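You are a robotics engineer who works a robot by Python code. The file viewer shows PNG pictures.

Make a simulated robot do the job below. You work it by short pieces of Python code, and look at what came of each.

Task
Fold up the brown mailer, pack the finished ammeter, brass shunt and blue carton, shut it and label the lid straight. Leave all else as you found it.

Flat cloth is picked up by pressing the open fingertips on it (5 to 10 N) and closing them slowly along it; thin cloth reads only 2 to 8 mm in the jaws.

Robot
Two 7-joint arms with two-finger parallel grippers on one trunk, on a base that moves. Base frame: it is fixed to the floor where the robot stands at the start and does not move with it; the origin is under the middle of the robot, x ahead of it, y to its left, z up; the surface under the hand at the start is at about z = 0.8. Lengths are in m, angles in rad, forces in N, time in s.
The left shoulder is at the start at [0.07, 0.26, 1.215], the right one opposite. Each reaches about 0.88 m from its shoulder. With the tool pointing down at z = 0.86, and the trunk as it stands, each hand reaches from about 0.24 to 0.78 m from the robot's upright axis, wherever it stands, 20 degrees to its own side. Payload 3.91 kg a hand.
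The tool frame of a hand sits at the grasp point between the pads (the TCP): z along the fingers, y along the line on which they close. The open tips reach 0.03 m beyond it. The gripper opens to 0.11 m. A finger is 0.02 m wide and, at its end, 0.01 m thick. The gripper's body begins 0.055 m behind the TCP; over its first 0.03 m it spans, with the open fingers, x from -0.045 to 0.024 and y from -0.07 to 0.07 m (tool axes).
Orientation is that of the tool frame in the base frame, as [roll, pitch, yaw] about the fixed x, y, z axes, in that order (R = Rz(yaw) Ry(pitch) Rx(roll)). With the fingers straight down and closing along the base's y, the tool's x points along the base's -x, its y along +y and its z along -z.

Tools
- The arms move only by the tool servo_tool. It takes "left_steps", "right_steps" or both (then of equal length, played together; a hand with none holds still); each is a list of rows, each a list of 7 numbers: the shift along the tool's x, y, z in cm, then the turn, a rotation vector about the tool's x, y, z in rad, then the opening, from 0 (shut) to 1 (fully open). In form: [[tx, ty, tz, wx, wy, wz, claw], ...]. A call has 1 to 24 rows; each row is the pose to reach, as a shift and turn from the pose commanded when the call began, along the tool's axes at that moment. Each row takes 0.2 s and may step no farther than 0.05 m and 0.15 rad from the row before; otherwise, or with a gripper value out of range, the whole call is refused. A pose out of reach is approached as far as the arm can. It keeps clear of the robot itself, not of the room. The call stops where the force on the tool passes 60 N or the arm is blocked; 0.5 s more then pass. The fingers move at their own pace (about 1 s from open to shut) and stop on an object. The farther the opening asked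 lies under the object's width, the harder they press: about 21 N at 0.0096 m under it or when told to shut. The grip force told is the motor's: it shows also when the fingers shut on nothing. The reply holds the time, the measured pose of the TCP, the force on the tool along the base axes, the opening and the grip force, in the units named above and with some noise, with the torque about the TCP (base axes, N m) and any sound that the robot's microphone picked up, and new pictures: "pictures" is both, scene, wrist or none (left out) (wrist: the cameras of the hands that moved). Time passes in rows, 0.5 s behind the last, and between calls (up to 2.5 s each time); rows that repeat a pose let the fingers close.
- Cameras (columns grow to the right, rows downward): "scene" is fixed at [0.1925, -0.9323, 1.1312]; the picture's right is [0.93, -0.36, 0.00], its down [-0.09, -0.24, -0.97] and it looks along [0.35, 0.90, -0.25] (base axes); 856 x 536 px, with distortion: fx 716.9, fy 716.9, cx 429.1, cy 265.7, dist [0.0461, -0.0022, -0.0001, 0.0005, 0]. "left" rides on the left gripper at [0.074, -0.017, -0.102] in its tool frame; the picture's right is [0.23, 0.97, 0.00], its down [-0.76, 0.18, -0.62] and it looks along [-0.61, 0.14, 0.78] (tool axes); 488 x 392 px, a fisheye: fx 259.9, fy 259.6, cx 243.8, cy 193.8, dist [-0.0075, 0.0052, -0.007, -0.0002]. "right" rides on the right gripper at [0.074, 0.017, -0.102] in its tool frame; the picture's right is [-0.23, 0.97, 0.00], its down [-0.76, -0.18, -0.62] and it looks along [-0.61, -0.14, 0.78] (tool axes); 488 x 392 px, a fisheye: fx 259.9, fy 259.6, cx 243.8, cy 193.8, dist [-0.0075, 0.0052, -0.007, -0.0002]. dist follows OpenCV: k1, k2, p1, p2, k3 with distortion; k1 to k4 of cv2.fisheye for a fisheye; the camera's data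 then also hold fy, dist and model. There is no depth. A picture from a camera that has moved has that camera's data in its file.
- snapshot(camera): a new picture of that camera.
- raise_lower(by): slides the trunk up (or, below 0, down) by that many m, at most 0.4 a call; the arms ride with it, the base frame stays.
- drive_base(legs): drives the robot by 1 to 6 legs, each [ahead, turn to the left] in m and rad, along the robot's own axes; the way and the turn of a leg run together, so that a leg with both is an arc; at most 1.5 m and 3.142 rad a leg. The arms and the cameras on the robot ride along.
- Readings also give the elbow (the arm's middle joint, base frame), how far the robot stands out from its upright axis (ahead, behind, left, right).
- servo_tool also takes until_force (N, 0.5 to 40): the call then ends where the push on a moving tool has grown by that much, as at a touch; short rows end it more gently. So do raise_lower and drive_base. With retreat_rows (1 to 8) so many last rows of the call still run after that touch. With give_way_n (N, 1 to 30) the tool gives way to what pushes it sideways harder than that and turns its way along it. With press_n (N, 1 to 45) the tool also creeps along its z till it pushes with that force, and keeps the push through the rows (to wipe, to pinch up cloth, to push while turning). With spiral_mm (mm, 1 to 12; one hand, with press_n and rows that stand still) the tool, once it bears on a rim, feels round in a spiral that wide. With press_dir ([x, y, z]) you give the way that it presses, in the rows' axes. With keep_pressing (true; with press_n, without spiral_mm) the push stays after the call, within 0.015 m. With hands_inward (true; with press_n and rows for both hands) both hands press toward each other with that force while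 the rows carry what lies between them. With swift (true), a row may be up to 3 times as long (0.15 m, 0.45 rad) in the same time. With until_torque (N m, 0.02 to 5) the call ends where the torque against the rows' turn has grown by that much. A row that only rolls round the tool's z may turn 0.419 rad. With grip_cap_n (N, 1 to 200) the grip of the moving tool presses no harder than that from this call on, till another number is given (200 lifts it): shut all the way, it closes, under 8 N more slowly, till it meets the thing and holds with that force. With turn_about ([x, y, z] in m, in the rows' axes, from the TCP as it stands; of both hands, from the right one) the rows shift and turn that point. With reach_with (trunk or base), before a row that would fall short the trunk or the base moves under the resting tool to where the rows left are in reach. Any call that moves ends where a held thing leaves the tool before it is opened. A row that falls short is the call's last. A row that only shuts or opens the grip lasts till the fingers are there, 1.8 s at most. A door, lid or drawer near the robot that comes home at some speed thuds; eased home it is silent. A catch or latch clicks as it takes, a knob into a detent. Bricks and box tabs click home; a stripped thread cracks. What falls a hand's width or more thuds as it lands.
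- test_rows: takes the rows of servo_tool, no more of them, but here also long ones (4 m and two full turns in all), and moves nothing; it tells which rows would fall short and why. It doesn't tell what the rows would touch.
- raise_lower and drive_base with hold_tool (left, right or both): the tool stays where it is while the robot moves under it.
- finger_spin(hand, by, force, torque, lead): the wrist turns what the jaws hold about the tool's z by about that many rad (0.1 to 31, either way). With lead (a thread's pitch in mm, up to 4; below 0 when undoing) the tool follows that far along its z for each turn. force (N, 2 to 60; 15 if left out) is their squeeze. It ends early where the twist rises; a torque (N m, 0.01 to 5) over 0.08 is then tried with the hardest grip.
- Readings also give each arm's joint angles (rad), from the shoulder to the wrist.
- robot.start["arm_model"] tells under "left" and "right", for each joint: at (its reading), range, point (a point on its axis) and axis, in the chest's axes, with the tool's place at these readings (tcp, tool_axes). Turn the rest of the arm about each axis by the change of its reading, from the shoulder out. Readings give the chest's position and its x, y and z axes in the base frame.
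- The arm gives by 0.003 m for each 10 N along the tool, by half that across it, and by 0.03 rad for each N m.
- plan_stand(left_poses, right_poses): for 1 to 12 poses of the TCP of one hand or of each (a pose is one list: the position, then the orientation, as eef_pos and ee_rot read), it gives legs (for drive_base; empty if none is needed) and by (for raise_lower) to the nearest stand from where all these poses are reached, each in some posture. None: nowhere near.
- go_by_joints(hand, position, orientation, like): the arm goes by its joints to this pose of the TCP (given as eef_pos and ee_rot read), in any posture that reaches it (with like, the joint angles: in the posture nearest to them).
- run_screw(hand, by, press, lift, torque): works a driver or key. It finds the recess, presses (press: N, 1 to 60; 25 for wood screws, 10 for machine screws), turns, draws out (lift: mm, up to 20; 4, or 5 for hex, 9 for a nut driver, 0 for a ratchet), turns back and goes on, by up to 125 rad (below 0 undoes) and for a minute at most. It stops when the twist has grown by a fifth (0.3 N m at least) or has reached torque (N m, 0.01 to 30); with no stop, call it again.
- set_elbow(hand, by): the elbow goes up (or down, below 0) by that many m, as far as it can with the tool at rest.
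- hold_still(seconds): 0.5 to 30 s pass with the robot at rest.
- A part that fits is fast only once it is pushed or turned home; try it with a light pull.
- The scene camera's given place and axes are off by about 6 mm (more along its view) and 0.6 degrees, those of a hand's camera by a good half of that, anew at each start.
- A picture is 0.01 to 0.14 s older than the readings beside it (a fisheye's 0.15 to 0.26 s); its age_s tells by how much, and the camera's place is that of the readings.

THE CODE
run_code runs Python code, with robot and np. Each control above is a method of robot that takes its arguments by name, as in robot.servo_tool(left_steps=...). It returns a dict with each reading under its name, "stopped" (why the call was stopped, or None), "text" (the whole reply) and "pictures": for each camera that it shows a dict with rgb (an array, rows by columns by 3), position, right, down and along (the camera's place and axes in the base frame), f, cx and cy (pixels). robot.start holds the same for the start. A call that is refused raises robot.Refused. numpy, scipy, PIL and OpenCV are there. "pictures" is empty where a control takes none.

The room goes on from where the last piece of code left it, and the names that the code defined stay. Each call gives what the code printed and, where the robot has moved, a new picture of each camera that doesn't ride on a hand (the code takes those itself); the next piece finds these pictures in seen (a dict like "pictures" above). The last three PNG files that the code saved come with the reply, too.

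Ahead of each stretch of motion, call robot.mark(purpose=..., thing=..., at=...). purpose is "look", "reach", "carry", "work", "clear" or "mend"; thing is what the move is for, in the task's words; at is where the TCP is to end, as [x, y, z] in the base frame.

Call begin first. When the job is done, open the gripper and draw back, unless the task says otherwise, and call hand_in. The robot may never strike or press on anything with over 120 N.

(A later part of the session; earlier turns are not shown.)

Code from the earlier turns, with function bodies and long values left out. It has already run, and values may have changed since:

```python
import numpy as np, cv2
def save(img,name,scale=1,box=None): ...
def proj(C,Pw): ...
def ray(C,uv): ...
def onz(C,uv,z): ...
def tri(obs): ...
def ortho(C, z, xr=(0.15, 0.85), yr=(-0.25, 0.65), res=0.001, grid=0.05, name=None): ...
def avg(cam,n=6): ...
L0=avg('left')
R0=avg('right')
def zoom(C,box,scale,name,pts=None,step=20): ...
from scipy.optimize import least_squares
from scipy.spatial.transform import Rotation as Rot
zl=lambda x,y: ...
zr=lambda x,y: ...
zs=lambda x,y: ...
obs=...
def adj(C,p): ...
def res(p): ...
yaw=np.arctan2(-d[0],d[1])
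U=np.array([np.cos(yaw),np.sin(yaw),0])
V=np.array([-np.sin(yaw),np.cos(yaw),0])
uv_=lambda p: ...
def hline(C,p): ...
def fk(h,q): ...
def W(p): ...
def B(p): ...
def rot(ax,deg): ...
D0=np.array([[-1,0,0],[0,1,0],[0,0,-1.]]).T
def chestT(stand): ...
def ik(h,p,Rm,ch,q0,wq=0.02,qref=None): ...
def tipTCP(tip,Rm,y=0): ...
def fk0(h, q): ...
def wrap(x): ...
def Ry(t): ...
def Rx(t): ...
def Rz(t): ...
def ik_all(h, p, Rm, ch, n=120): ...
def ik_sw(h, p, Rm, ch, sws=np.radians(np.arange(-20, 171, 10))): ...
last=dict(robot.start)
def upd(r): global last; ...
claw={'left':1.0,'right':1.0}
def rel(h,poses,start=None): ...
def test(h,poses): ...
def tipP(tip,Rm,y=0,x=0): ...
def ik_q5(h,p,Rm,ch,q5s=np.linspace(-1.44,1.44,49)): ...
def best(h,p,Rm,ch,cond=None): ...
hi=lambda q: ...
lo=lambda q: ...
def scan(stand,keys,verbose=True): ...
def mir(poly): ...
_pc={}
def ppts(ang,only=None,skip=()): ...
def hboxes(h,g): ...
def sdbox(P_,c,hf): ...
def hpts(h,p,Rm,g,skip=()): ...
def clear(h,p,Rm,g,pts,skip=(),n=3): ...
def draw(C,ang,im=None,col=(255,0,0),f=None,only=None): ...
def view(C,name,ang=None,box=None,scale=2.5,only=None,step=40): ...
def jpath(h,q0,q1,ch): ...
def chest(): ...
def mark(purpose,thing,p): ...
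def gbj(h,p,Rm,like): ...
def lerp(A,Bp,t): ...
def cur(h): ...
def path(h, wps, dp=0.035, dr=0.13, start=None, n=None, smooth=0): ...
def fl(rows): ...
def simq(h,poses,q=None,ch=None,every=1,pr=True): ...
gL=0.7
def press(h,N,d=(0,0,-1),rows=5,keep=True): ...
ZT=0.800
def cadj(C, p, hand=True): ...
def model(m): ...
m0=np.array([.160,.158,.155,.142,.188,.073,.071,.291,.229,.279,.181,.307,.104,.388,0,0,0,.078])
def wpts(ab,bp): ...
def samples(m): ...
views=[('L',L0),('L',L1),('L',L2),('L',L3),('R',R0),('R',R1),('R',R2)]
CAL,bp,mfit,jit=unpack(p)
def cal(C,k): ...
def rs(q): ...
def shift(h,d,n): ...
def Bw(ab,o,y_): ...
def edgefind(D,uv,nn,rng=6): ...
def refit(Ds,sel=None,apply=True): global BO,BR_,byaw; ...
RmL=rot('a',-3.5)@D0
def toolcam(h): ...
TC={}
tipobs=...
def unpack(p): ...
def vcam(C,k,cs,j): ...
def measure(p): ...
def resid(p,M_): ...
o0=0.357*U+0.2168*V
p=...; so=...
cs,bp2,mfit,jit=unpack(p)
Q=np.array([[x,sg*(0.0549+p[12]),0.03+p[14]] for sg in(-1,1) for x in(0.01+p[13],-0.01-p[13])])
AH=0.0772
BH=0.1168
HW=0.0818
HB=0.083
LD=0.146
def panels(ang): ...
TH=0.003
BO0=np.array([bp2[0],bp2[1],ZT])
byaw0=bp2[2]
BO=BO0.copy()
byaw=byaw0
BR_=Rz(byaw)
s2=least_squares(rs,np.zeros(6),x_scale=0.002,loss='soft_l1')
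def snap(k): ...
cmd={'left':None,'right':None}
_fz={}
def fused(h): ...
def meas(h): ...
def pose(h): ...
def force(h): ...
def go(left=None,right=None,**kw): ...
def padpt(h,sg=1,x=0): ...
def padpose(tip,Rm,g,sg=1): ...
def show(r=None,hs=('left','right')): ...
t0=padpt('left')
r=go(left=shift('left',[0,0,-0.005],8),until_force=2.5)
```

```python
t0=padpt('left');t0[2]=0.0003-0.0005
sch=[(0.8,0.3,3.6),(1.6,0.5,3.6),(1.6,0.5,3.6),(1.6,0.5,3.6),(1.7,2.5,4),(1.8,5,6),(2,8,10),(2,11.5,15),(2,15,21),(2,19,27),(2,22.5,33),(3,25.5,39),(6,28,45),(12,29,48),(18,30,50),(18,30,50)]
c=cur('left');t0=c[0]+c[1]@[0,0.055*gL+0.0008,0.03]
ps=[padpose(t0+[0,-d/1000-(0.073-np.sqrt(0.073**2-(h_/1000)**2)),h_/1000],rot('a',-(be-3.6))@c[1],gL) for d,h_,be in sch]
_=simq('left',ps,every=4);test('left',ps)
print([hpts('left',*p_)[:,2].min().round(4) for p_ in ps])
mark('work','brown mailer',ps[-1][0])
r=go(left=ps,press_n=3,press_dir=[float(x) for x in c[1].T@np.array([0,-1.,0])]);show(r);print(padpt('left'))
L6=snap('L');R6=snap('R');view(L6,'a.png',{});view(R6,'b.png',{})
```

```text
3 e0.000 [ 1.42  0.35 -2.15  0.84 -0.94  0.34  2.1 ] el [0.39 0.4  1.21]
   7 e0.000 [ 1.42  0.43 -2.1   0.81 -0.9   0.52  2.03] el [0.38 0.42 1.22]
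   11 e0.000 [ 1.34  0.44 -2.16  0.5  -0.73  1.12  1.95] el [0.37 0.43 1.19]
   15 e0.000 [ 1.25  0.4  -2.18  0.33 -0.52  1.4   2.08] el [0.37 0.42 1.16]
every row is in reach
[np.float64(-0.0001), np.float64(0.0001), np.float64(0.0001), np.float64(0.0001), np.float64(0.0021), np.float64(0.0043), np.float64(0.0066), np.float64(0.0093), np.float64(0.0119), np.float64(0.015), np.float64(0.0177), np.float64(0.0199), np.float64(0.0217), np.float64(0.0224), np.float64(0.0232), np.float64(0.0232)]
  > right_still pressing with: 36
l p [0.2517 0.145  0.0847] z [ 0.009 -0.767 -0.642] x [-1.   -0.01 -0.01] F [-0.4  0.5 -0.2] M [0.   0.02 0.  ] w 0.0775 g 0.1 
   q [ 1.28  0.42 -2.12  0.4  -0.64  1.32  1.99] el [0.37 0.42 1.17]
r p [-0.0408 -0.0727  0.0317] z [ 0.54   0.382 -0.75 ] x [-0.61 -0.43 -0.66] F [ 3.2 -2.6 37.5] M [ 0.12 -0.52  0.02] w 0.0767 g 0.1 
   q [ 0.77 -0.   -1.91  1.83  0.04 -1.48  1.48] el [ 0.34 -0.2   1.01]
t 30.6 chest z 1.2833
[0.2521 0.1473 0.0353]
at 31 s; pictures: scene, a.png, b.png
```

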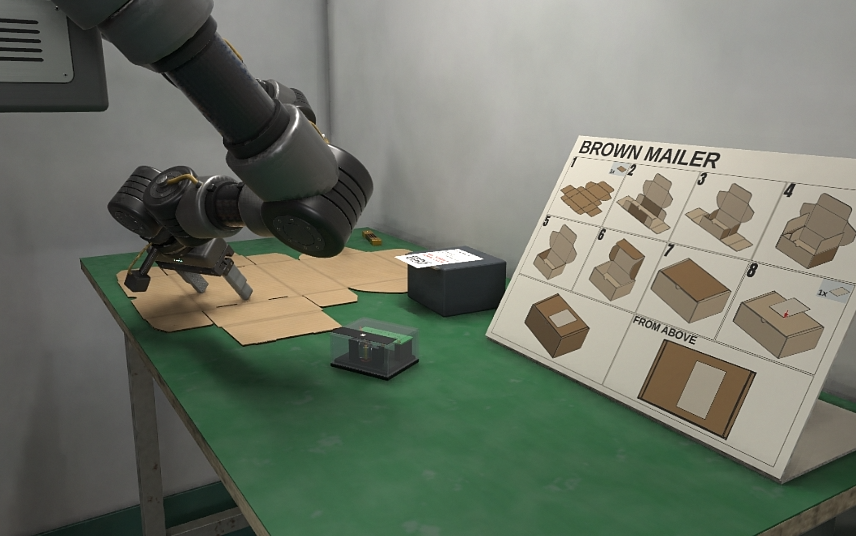

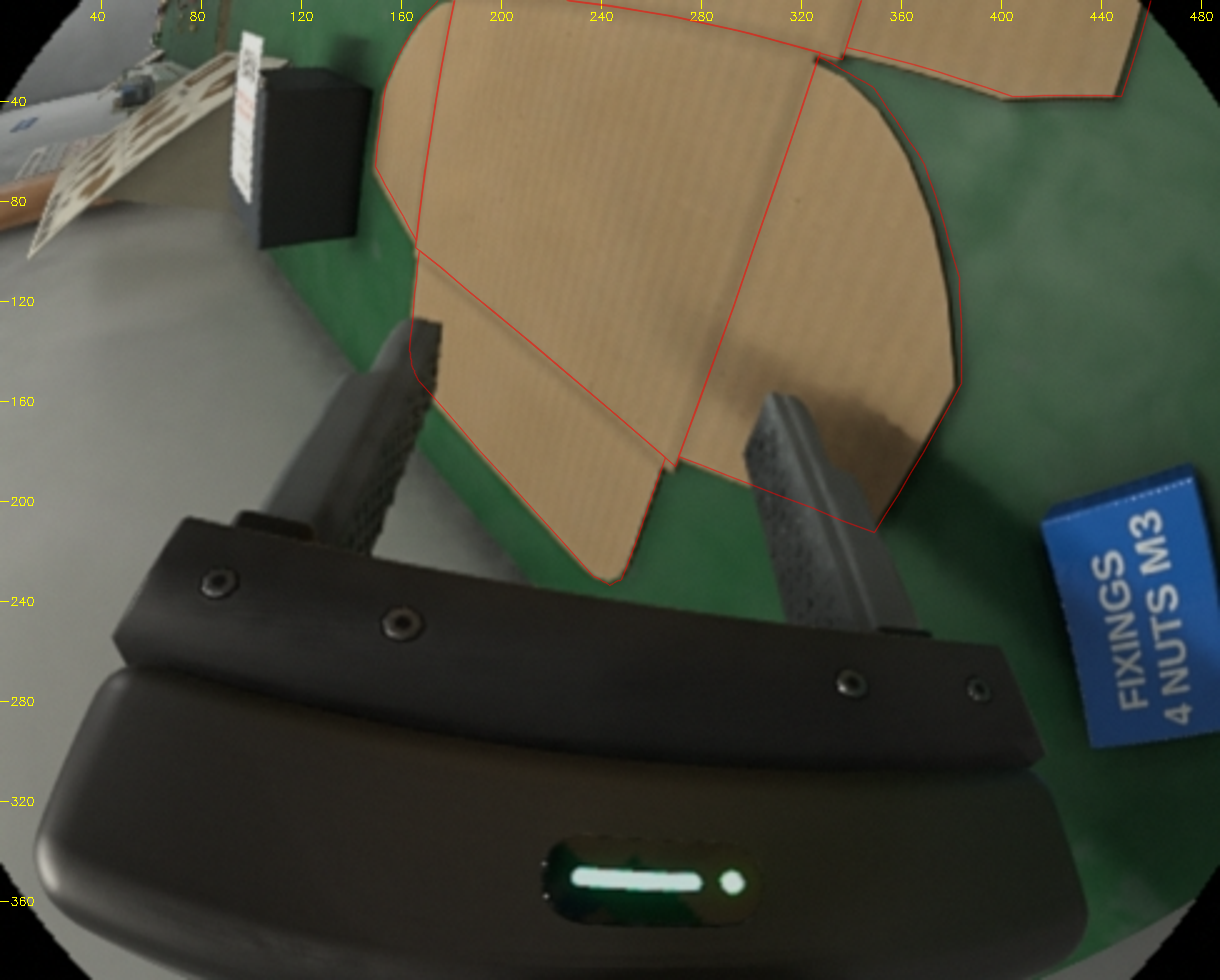

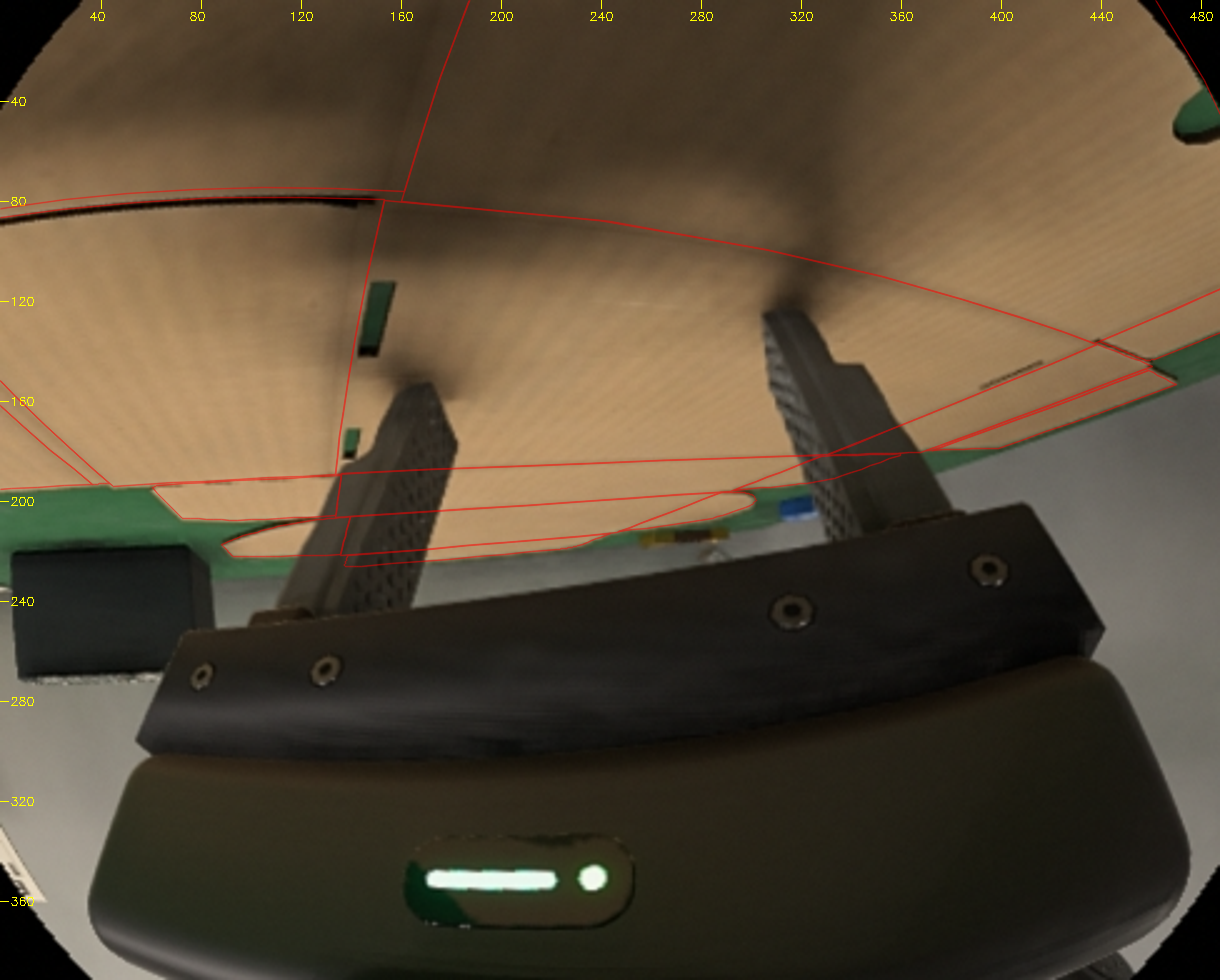

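```python
refit([L6,R6])
RmL=rot('a',-3.6)@D0
mark('mend','brown mailer',padpose([0.25,0.184,0.0006],RmL,gL)[0])
ps=path('left',[padpose([0.25,0.178,0.022],rot('a',-15)@D0,gL),padpose([0.25,0.1845,0.010],RmL,gL),padpose([0.25,0.1845,0.003],RmL,gL)],dp=0.015,dr=0.12)
r=go(left=ps);print(padpt('left'))
r=go(left=shift('left',[0,0,-0.005],8),until_force=2.0);show(r,['left']);print(padpt('left'))
c=cur('left');c=(c[0]+[0,0,0.0003+max(0,force('left')[2])*0.0003],c[1],0.0)
mark('work','brown mailer',c[0]+[0,0,0.01])
r=go(left=[c]*4,grip_cap_n=2.5);show(r,['left']);print(padpt('left'))
view(snap('L'),'a.png',{},(160,60,400,260),5)
```

```text
refit [51, 47] cost 21.5 shift [ 0.0022 -0.0025] yaw 0.39
[0.2508 0.1861 0.0024]
  > right_still pressing with: 36
  > stopped in row 5 (left hand): the force on the tool changed by as much as was asked; the commanded pose now lies on the row's line, as far along as the tool got
l p [0.2503 0.1489 0.0333] z [-0.001 -0.068 -0.998] x [-1.  0.  0.] F [ 0.2 -0.1 -0.5] M [-0.03  0.    0.02] w 0.0775 g 0.1 
   q [ 1.38  0.36 -2.04  0.78 -1.03  0.3   2.01] el [0.39 0.4  1.2 ]
t 35.0 chest z 1.2832
[0.2505 0.1861 0.0007]
  > right_still pressing with: 36
l p [0.251  0.1503 0.0338] z [ 0.003 -0.064 -0.998] x [-1.  0. -0.] F [ 1.4  3.4 -0.3] M [ 0.14 -0.03 -0.03] w 0.0656 g 1.6 
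   q [ 1.38  0.36 -2.03  0.78 -1.03  0.29  2.01] el [0.4 0.4 1.2]
t 40.7 chest z 1.2833
[0.2513 0.1818 0.0018]
at 41 s; pictures: scene, a.png
```

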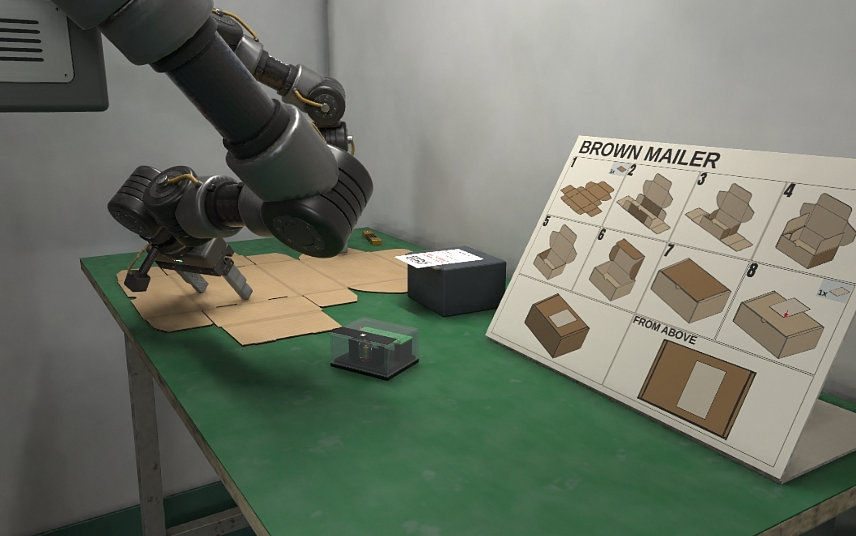

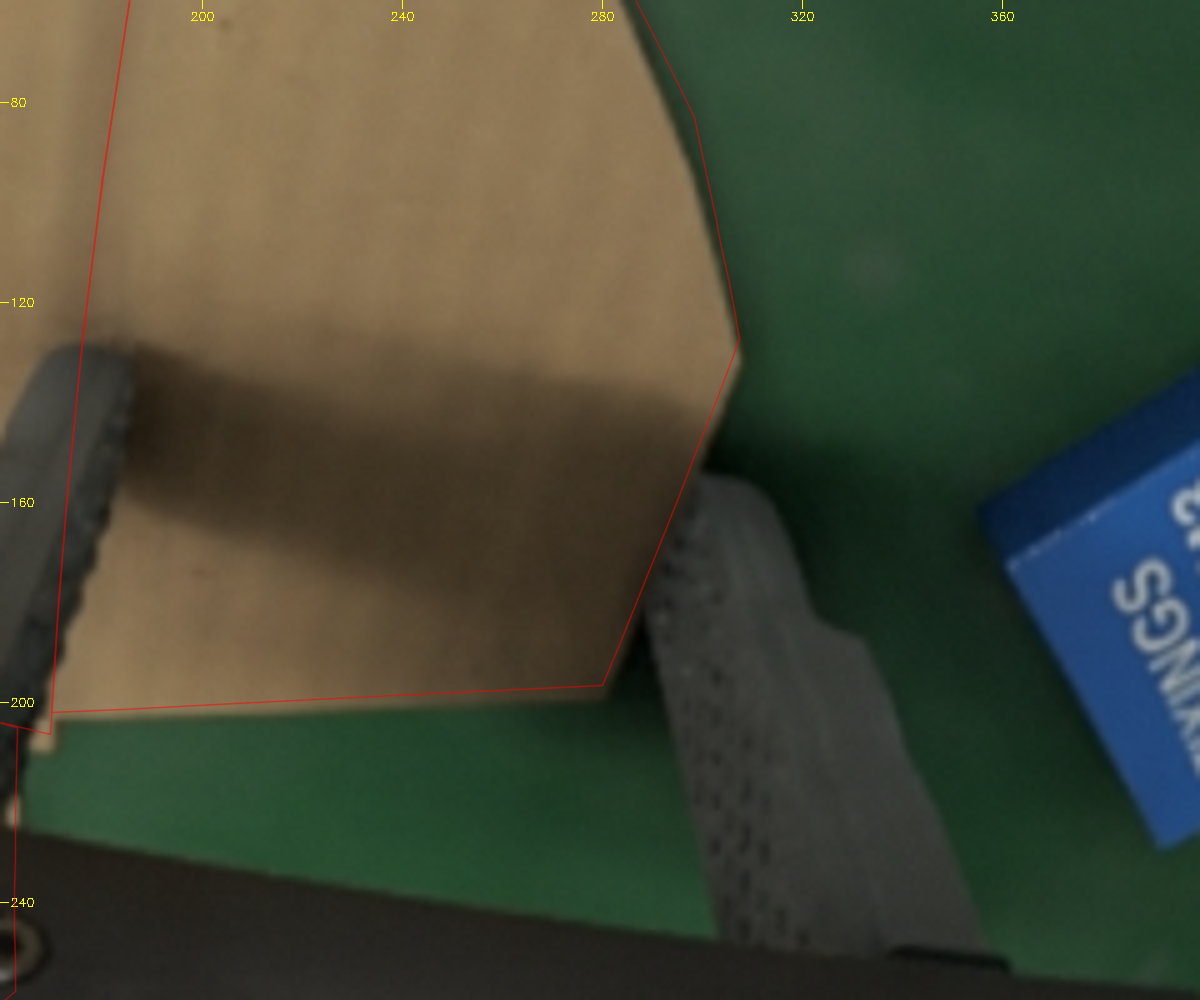

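```python
c=cur('left')
ps=[(c[0]+[0,0,h_/1000],c[1],0.0) for h_ in(-1,-2,-2,0,2,4.5,7,10)]
r=go(left=ps);show(r,['left']);print(padpt('left'))
view(snap('L'),'a.png',{},(160,60,400,260),5);view(snap('R'),'b.png',{},(180,150,380,260),6)
```

```text
> right_still pressing with: 36
l p [0.2515 0.1501 0.0436] z [ 0.003 -0.065 -0.998] x [-1.  0. -0.] F [ 1.6  3.7 -0.5] M [ 0.09 -0.06 -0.02] w 0.0655 g 1.9 
   q [ 1.4   0.38 -2.02  0.81 -1.04  0.28  2.02] el [0.39 0.4  1.21]
t 44.8 chest z 1.2833
[0.2517 0.1815 0.0115]
at 46 s; pictures: scene, a.png, b.png
```

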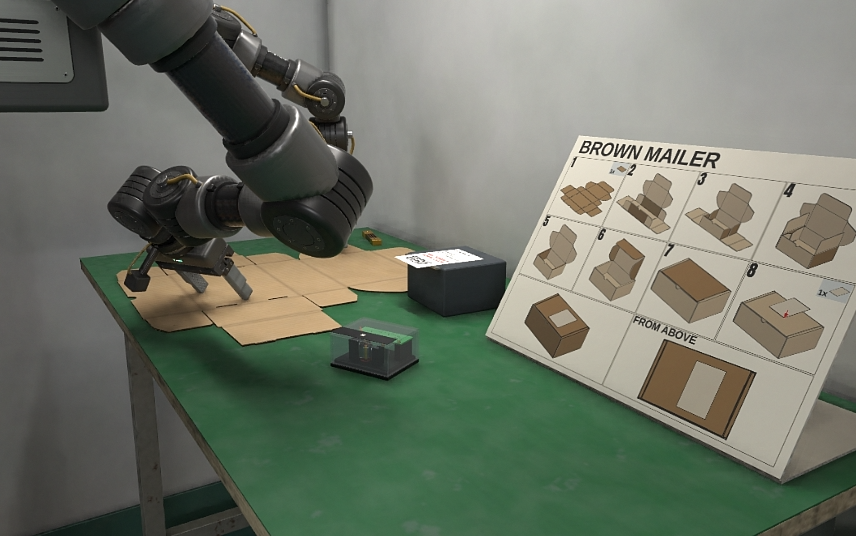

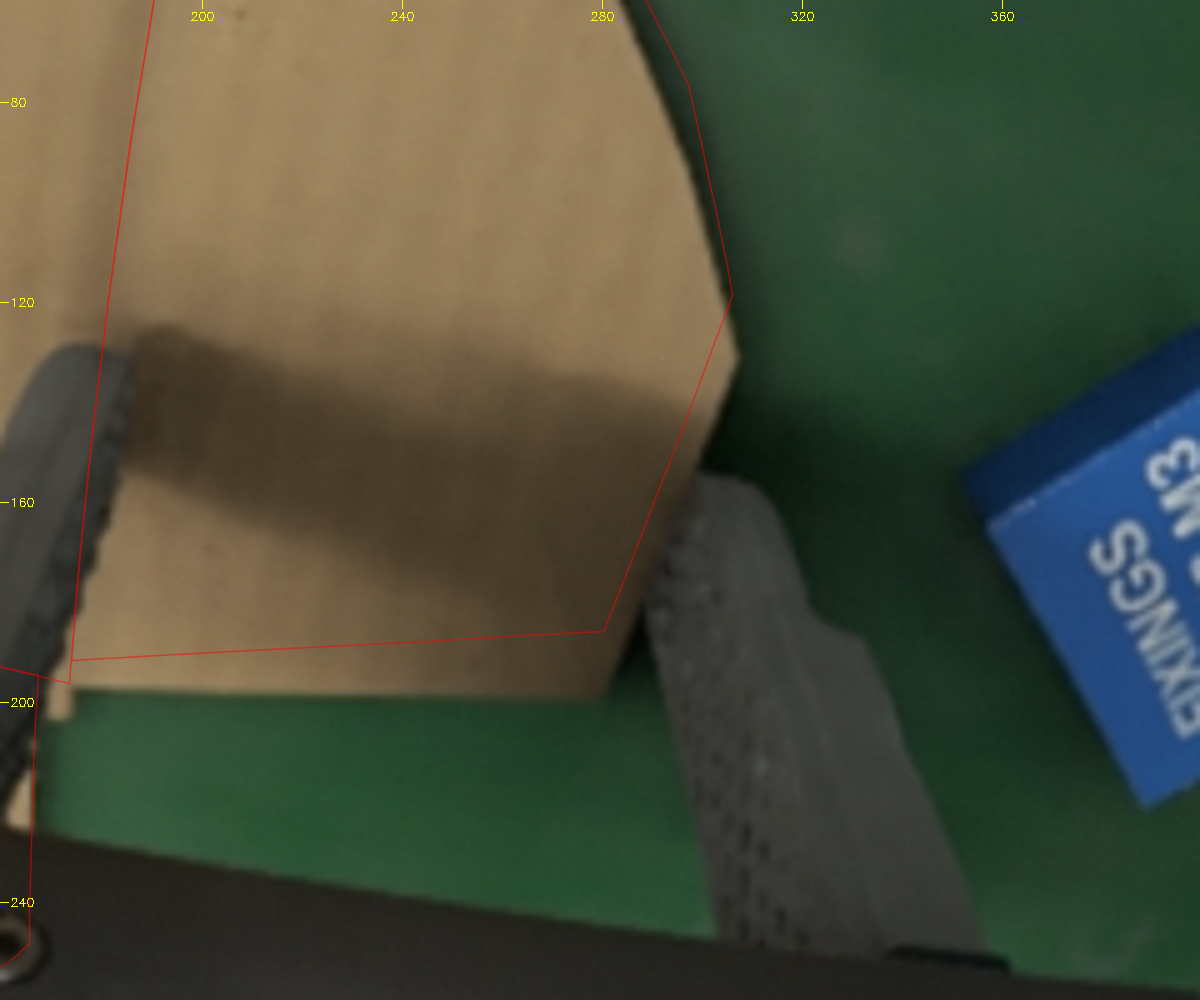

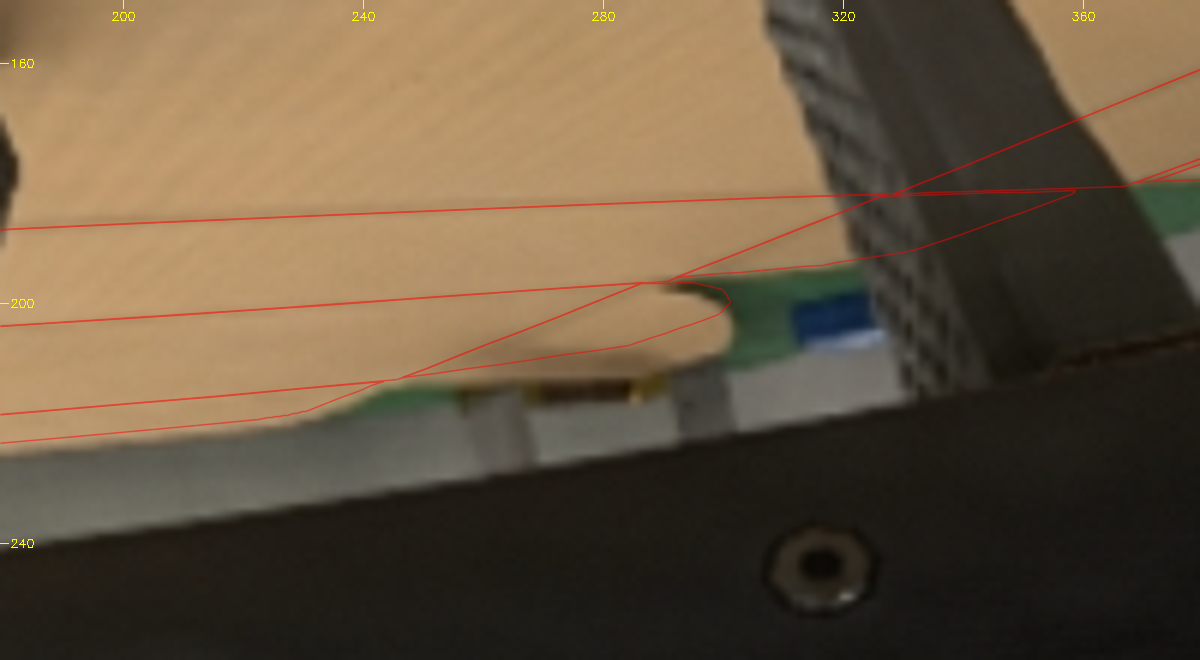

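```python
def tiltlift(h,sg,axis,sch):
    # sch: (inward shift vector, extra tilt) about the pad's tip as it stands
    c=cur(h);off=np.array([0,sg*(last[h+'_width']/2+0.0006),0.03]);t0=c[0]+c[1]@off;out=[]
    for d,be in sch:
        Rm=rot(axis,be)@c[1];out.append((t0+np.array(d)-Rm@off,Rm,0.0))
    return out
ps=tiltlift('left',1,'a',[([0,-db/1000,h_/1000],-be) for db,h_,be in[(0,2,2),(.3,5,6),(.7,8,11),(1.2,11,16),(1.8,14,21),(2.5,17,26),(3,19,30)]])
mark('work','brown mailer',ps[-1][0])
r=go(left=ps);show(r,['left']);print(padpt('left'))
view(snap('L'),'a.png',{});view(snap('R'),'b.png',{},(180,150,380,260),6)
```

```text
> right_still pressing with: 36
l p [0.2506 0.1666 0.0733] z [-0.    -0.553 -0.833] x [-1.  0. -0.] F [ 0.9  3.6 -0.6] M [ 0.14 -0.03 -0.04] w 0.0654 g 1.4 
   q [ 1.35  0.42 -2.08  0.49 -0.92  0.98  1.82] el [0.38 0.42 1.19]
t 47.8 chest z 1.2833
[0.2508 0.1777 0.0299]
at 49 s; pictures: scene, a.png, b.png
```

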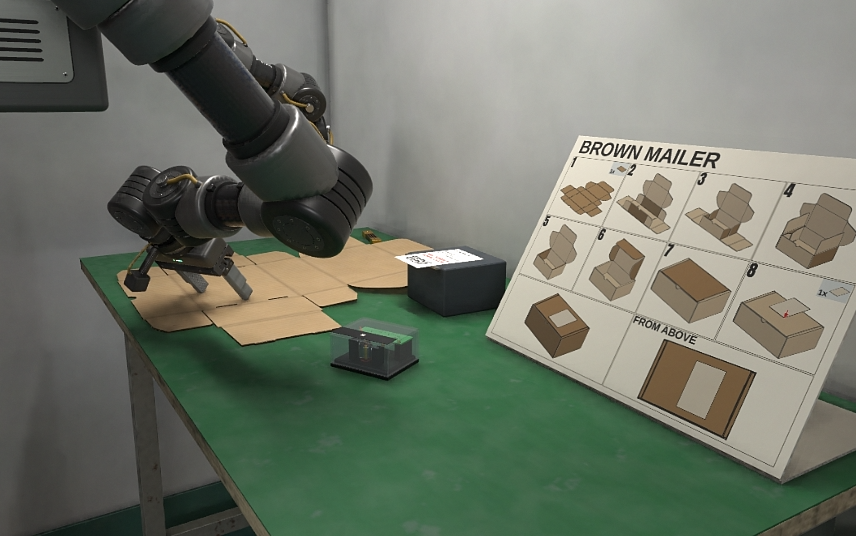

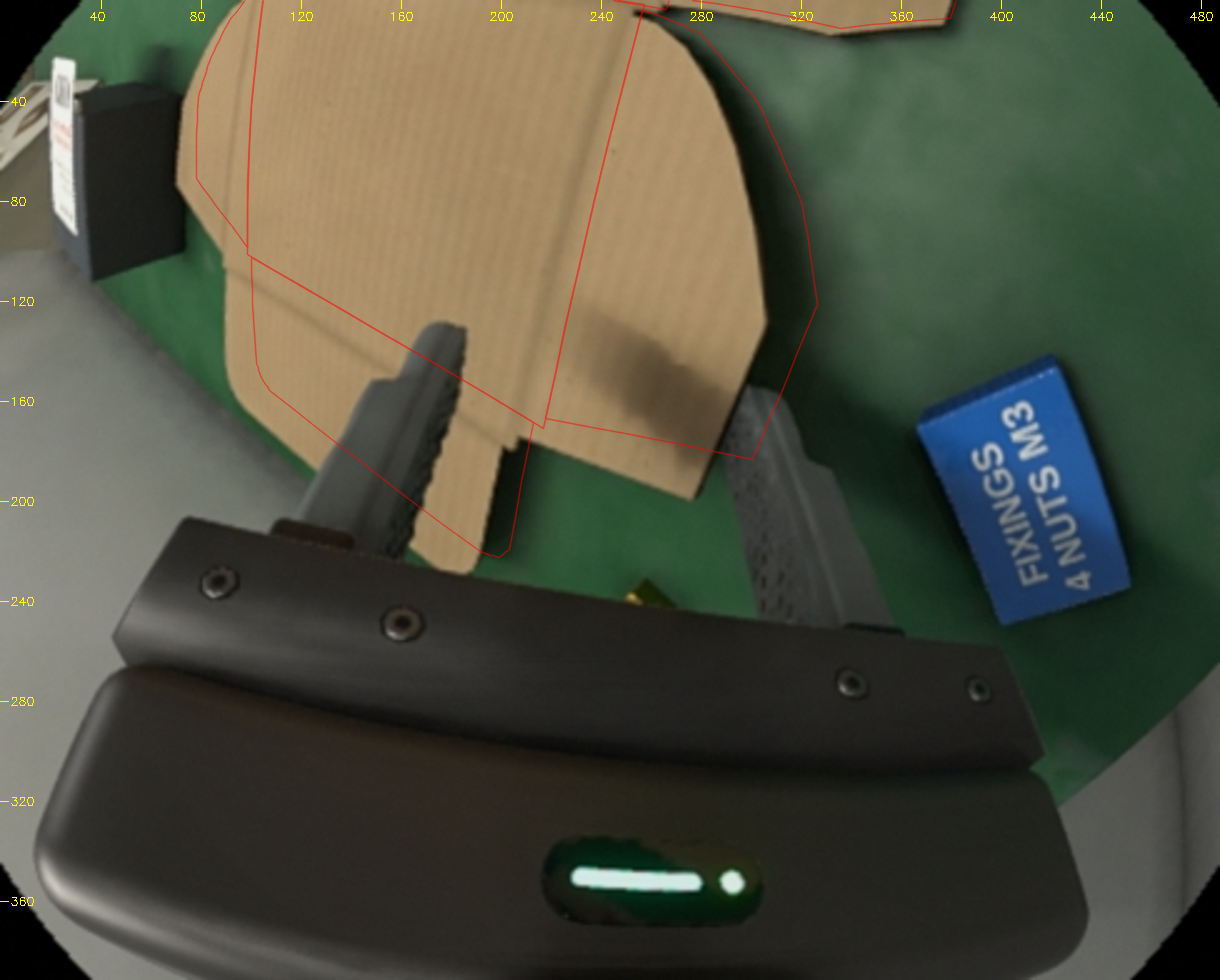

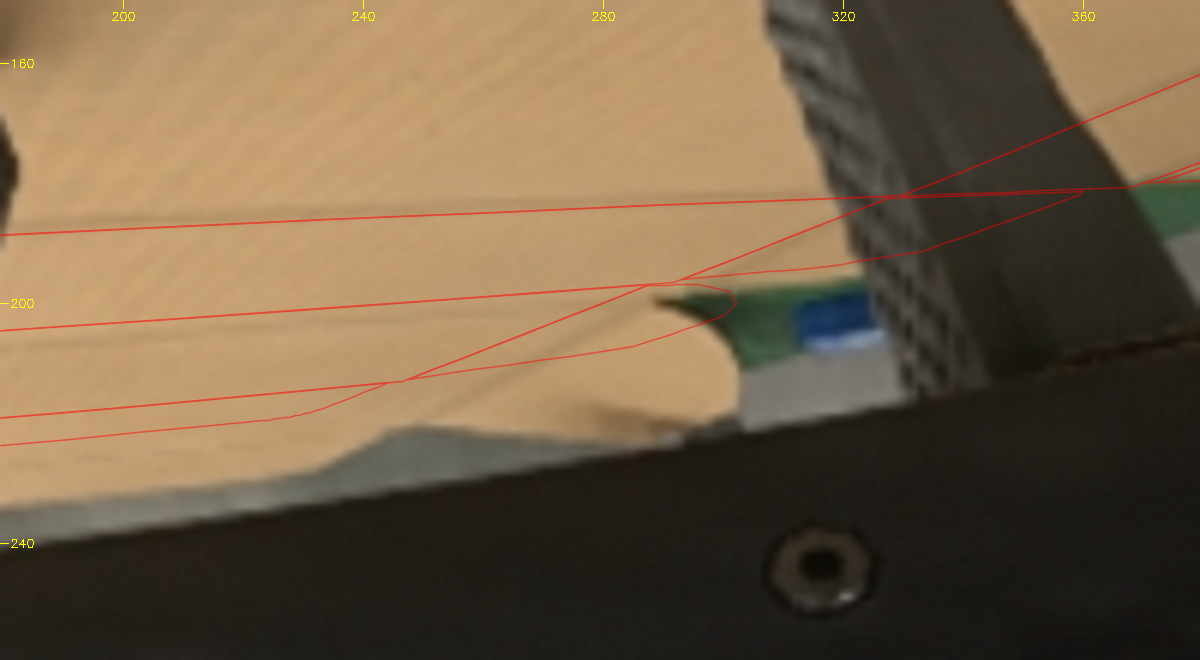

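```python
ps=tiltlift('left',1,'a',[([-da/1000,-db/1000,h_/1000],-be) for da,db,h_,be in[(0,.6,3,4),(.3,1.5,7,9),(.8,3,11,14),(1.3,5,15,19),(2,8,18,23),(2.5,12,20,26),(3,16,21,27),(3,20,22,27)]])
_=simq('left',ps,every=4);test('left',ps)
mark('work','brown mailer',ps[-1][0])
r=go(left=ps);show(r,['left']);print(padpt('left'))
L7=snap('L');R7=snap('R');view(L7,'a.png',{});view(R7,'b.png',{},(180,150,380,260),6)
```

```text
3 e0.000 [ 1.22  0.41 -2.2   0.22 -0.32  1.53  2.25] el [0.36 0.42 1.14]
   7 e0.004 [ 1.13  0.41 -2.08  0.14 -0.    1.64  2.52] el [0.35 0.43 1.13]
left hand would fall short: row 6, 7, 8 (row 6: the arm is stretched; short by 0.002 m and 0.052 rad; the last pose is in reach with the trunk moved by -0.05 m; with reach_with the robot looks for a place from which the rows are in reach)
  > left hand out of reach, approached as far as the arm can: row 6 (row 6: the arm is stretched; short by 0.002 m and 0.052 rad)
  > right_still pressing with: 36
l p [0.2472 0.1751 0.093 ] z [ 0.003 -0.835 -0.55 ] x [-1. -0.  0.] F [ 0.   2.4 -1.3] M [ 0.06 -0.01 -0.02] w 0.0627 g 0.7 
   q [ 1.14  0.42 -2.14  0.15  0.08  1.61  2.59] el [0.35 0.42 1.12]
t 53.5 chest z 1.2831
[0.2472 0.1676 0.0498]
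at 54 s; pictures: scene, a.png, b.png
```

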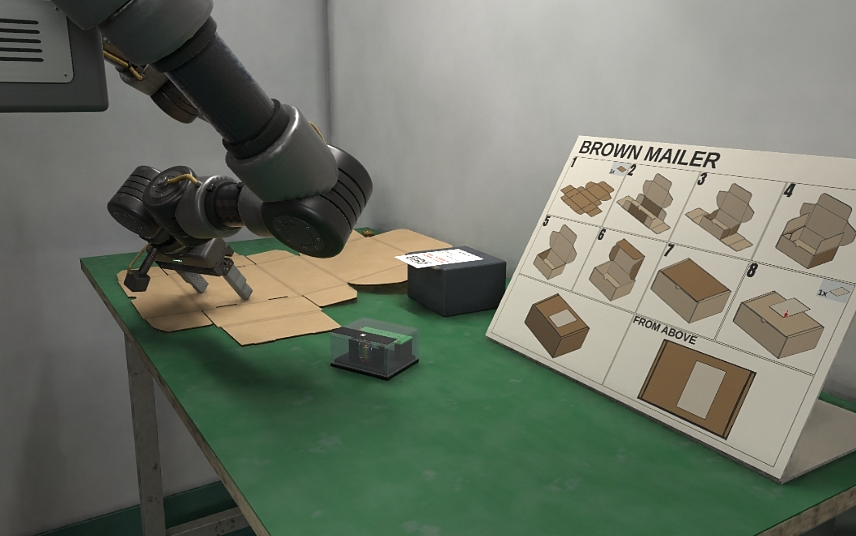

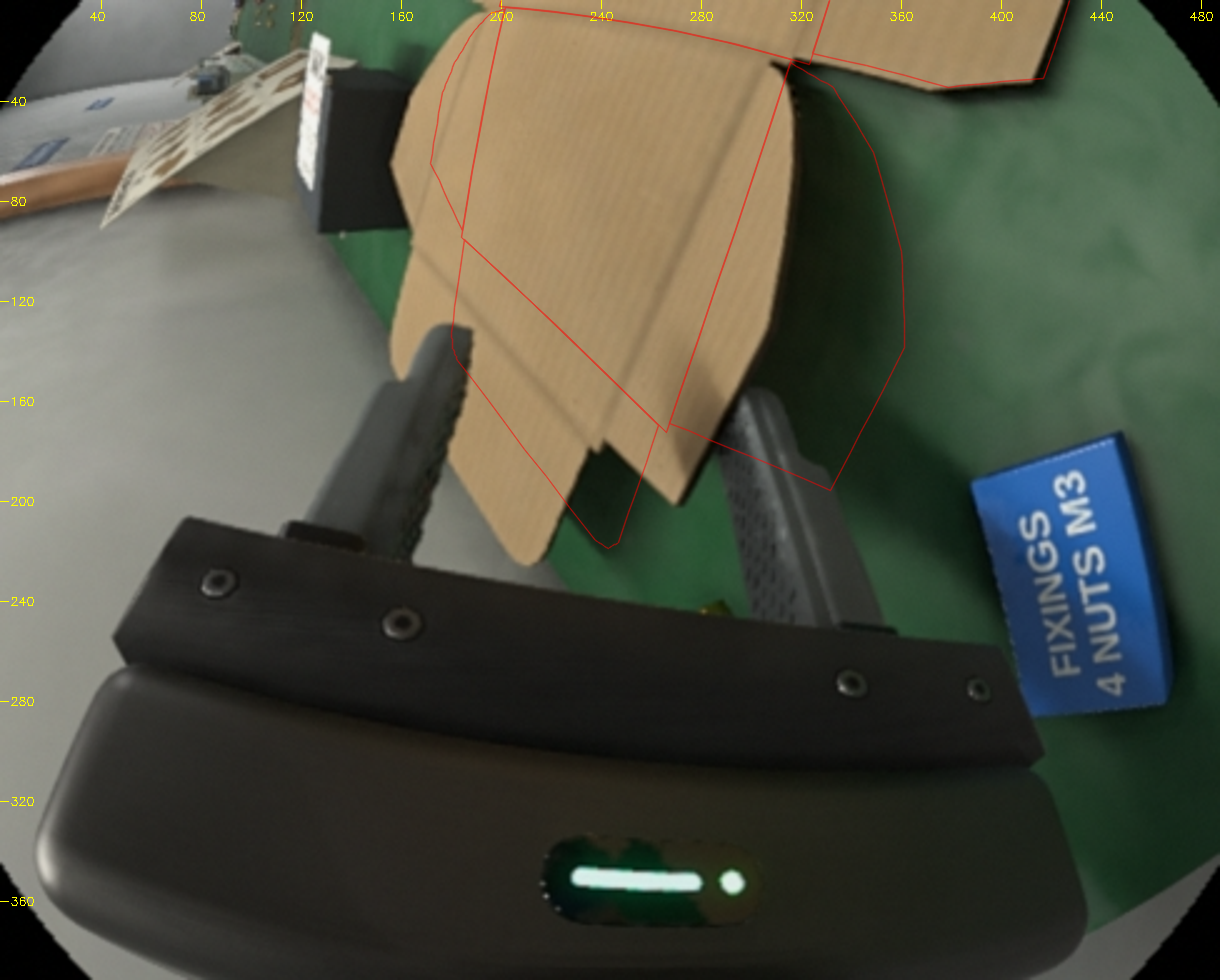

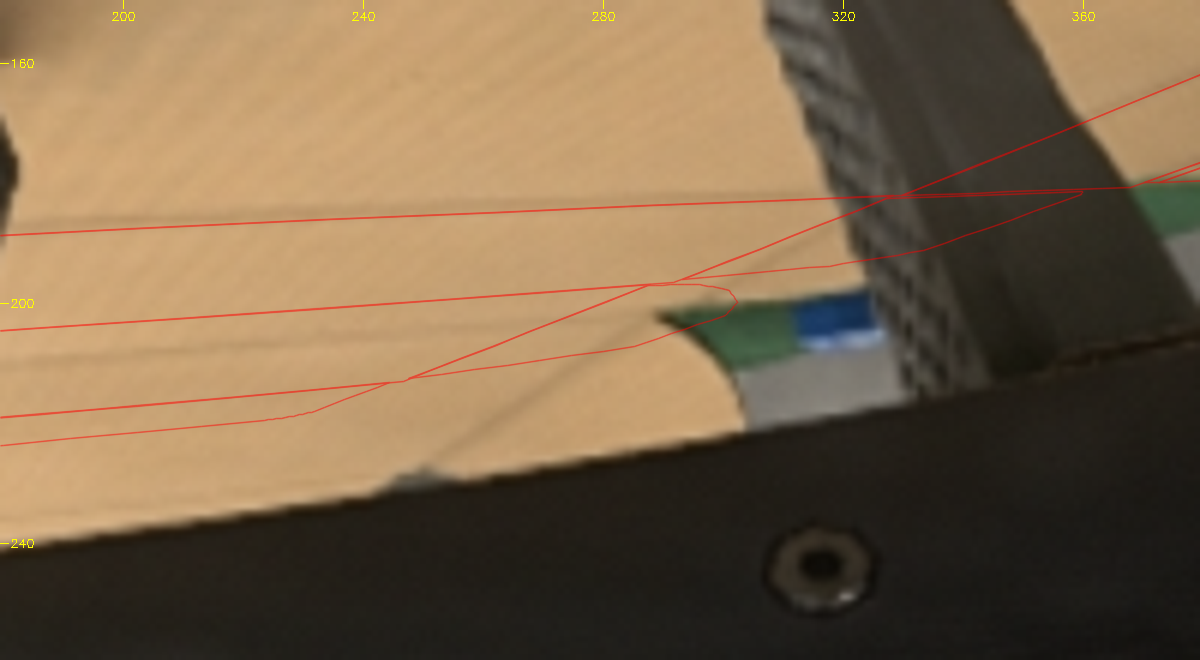

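```python
from scipy.optimize import minimize
def masks(C):
    im=cv2.GaussianBlur(C['rgb'],(0,0),0.6).astype(float)+1;r_,g_,b_=im[...,0],im[...,1],im[...,2]
    brown=(r_>g_*1.11)&(r_<g_*1.55)&(g_>b_*1.17)&(g_<b_*1.9)&(r_>50);green=(g_>r_*1.2)&(g_>25)
    gray=~brown&~green&(g_>95)
    return brown,green,gray
def render(C,ang,off=(0,0,0),ss=2):
    H_,W_=C['rgb'].shape[:2];m=np.zeros((H_*ss,W_*ss),np.uint8);Rb=BR_@Rz(np.radians(off[2]));o=BO+BR_@[off[0],off[1],0]
    for k,(poly,T) in panels(ang).items():
        P_=np.array(poly);t=np.linspace(0,1,6,endpoint=False)[:,None,None];Q=(P_+(np.roll(P_,-1,0)-P_)*t).transpose(1,0,2).reshape(-1,2)
        Q=np.c_[Q,np.full(len(Q),TH*0.6)]@T[:3,:3].T+T[:3,3];uv=proj(C,Q@Rb.T+o);uv=uv[uv[:,0]>-5000]
        if len(uv)>2: cv2.fillPoly(m,[np.round(((uv+.5)*ss-.5)*16).astype(np.int32)],255,shift=4)
    return cv2.resize(m,(W_,H_),interpolation=cv2.INTER_AREA)/255.
ANG={}
def fitang(Cs,keys_,init=None,pose_=False,gray=0.5,step=8):
    global BO,BR_,byaw
    A=dict(ANG);A.update(init or {});Ws=[]
    for C in Cs:
        br,gr,gy=masks(C);w=gr*1.0+gy*gray-br*1.0
        if C['model']!='fisheye': w[:,500:]=0;w*=3
        Ws.append(w)
    def f(x):
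        a=dict(A);a.update(zip(keys_,x));off=(x[-3]/1000,x[-2]/1000,x[-1]/3) if pose_ else (0,0,0)
        return sum((render(C,a,off)*w).sum() for C,w in zip(Cs,Ws))
    x=np.array([A.get(k,0) for k in keys_]+([0,0,0] if pose_ else []),float)
    for st in(step,step/3):
        x=minimize(f,x,method='Nelder-Mead',options=dict(initial_simplex=np.vstack([x,x+st*np.eye(len(x))]),xatol=0.15,fatol=1,maxfev=70*len(x))).x
    A.update(zip(keys_,np.round(x[:len(keys_)],1).tolist()));ANG.update(A)
    if pose_:
        BO=BO+BR_@[x[-3]/1000,x[-2]/1000,0];byaw+=np.radians(x[-1]/3);BR_=Rz(byaw);print('pose shift mm/deg',x[-3:-1].round(1),round(x[-1]/3,2))
    print({k:v for k,v in ANG.items() if v})
import time;t=time.time()
S7=snap('S');fitang([L7,R7,S7],['back','lid','dL','tuck'],dict(back=6,lid=1,dL=28,tuck=0),step=3);print(time.time()-t)
view(L7,'a.png',ANG);view(S7,'b.png',ANG,(100,150,520,380),3)
```

```text
{'back': 4.9, 'lid': 5.5, 'dL': 26.3, 'tuck': -0.8}
9.102077722549438
at 56 s; pictures: a.png, b.png
```

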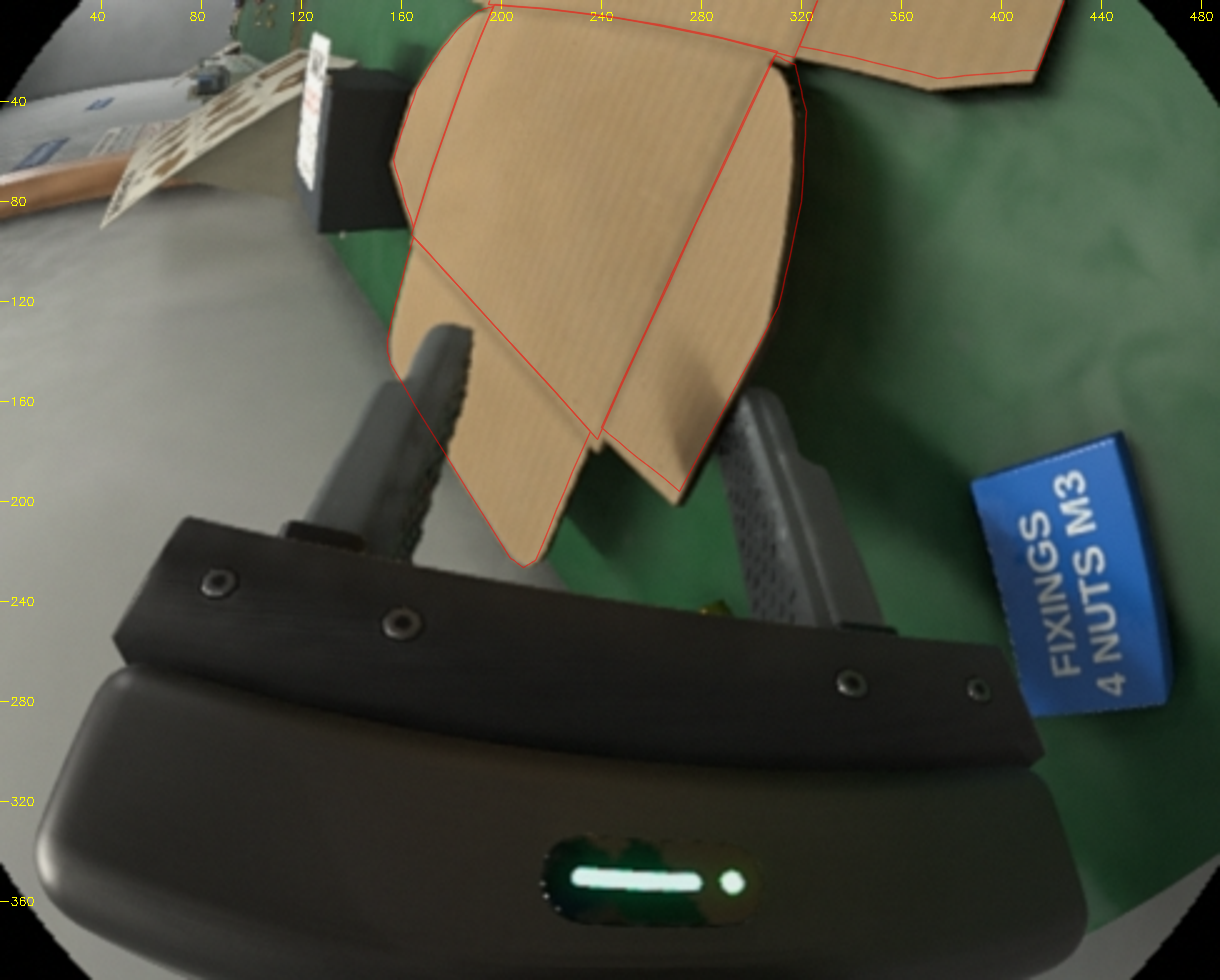

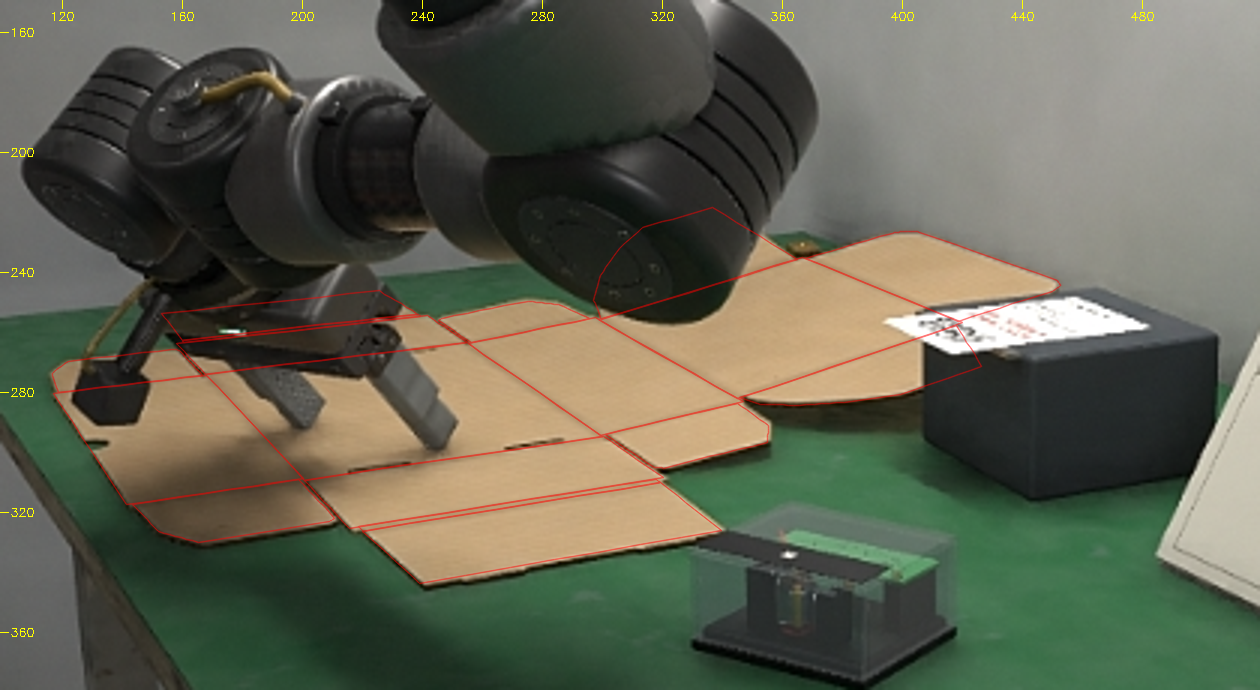

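```python
def forkpose(back,lid,dL,a,btip,psi,g,dbe=0):
    T=panels(dict(back=back,lid=lid,dL=dL))['dL'][1]
    Rm=T[:3,:3]@rot('a',-90+dbe)@D0@Ry(-np.radians(psi));tip=T[:3,:3]@[a,btip,0]+T[:3,3]
    return (tipP(tip,Rm,0.055*g+0.0008),Rm,g)
def ok(h,ps):
    r=robot.test_rows(**{h+'_steps':fl(rel(h,ps))});good='every row is in reach' in r['text']
    if not good: print('TEST:',r['text'])
    return good
g0=last['left_width']/0.11
wps=[forkpose(6,5.5,27,.25,.165,8,g0,5),forkpose(8,6,27,.248,.148,16,g0,2),forkpose(12,6,24,.243,.135,18,0.35),forkpose(18,6,18,.235,.128,18,0.12),
     forkpose(27,6,10,.225,.125,15,0.1),forkpose(38,6,2,.218,.125,10,0.1)]
c=cur('left');ps=path('left',wps,dp=0.014,dr=0.1,start=(c[0],c[1],g0));print(len(ps))
_=simq('left',ps,every=3)
for w_,an in zip(wps,[(6,27),(8,27),(12,24),(18,18),(27,10),(38,2)]):
    print(clear('left',*w_,ppts(dict(back=an[0],lid=6,dL=an[1]),only=('eBL','back','lid','oL','dL')),skip=('tip+','fin+','tip-','fin-'),n=2),hpts('left',*w_)[:,2].min().round(3))
print(ok('left',ps))
```

```text
13
   2 e0.024 [ 0.97  0.43 -1.92  0.05  0.8   1.54  2.98] el [0.32 0.42 1.07]
   5 e0.032 [ 0.83  0.41 -1.68  0.05  1.02  1.46  2.98] el [0.3  0.41 1.04]
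   8 e0.000 [ 0.75  0.43 -1.39  0.15  1.04  1.6   2.89] el [0.28 0.41 1.03]
   11 e0.000 [ 0.76  0.48 -1.27  0.25  0.64  1.79  2.38] el [0.28 0.43 1.04]
   12 e0.000 [ 0.78  0.48 -1.29  0.25  0.49  1.86  2.19] el [0.28 0.43 1.04]
[(0.0646, 'body', 'dL'), (0.0713, 'aux', 'dL')] 0.042
[(0.0461, 'body', 'dL'), (0.0555, 'aux', 'dL')] 0.04
[(0.0348, 'body', 'dL'), (0.0424, 'aux', 'dL')] 0.024
[(0.0306, 'body', 'dL'), (0.0354, 'aux', 'dL')] 0.009
[(0.0281, 'cam', 'oL'), (0.0301, 'body', 'dL')] 0.01
[(0.0304, 'body', 'dL'), (0.0322, 'aux', 'dL')] 0.01
True
at 58 s; pictures: scene
```

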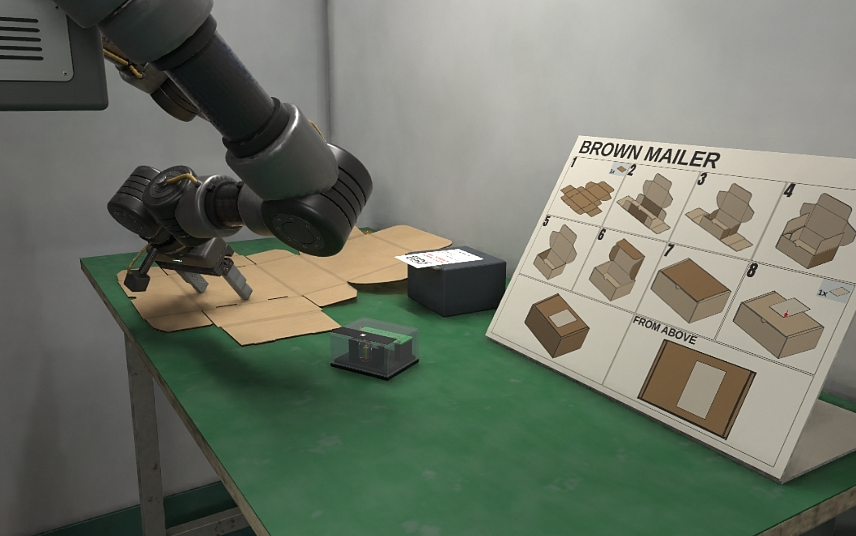

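```python
L7=snap('L');S7=snap('S');fitang([L7,S7],['back','lid','dL'],step=2)
view(L7,'a.png',ANG)
for w_ in(0.03,0.04,0.05,0.06): print(w_,(proj(cal(TC['L'],'L'),np.array([[.0095,s*(w_/2+.0006),.03] for s in(-1,1)]))*2.5).round())
```

```text
{'back': 4.9, 'lid': 7.8, 'dL': 44.9, 'tuck': -0.8}
0.03 [[542. 341.]
 [674. 369.]]
0.04 [[521. 337.]
 [695. 373.]]
0.05 [[499. 333.]
 [715. 378.]]
0.06 [[478. 329.]
 [734. 383.]]
at 59 s; pictures: a.png
```

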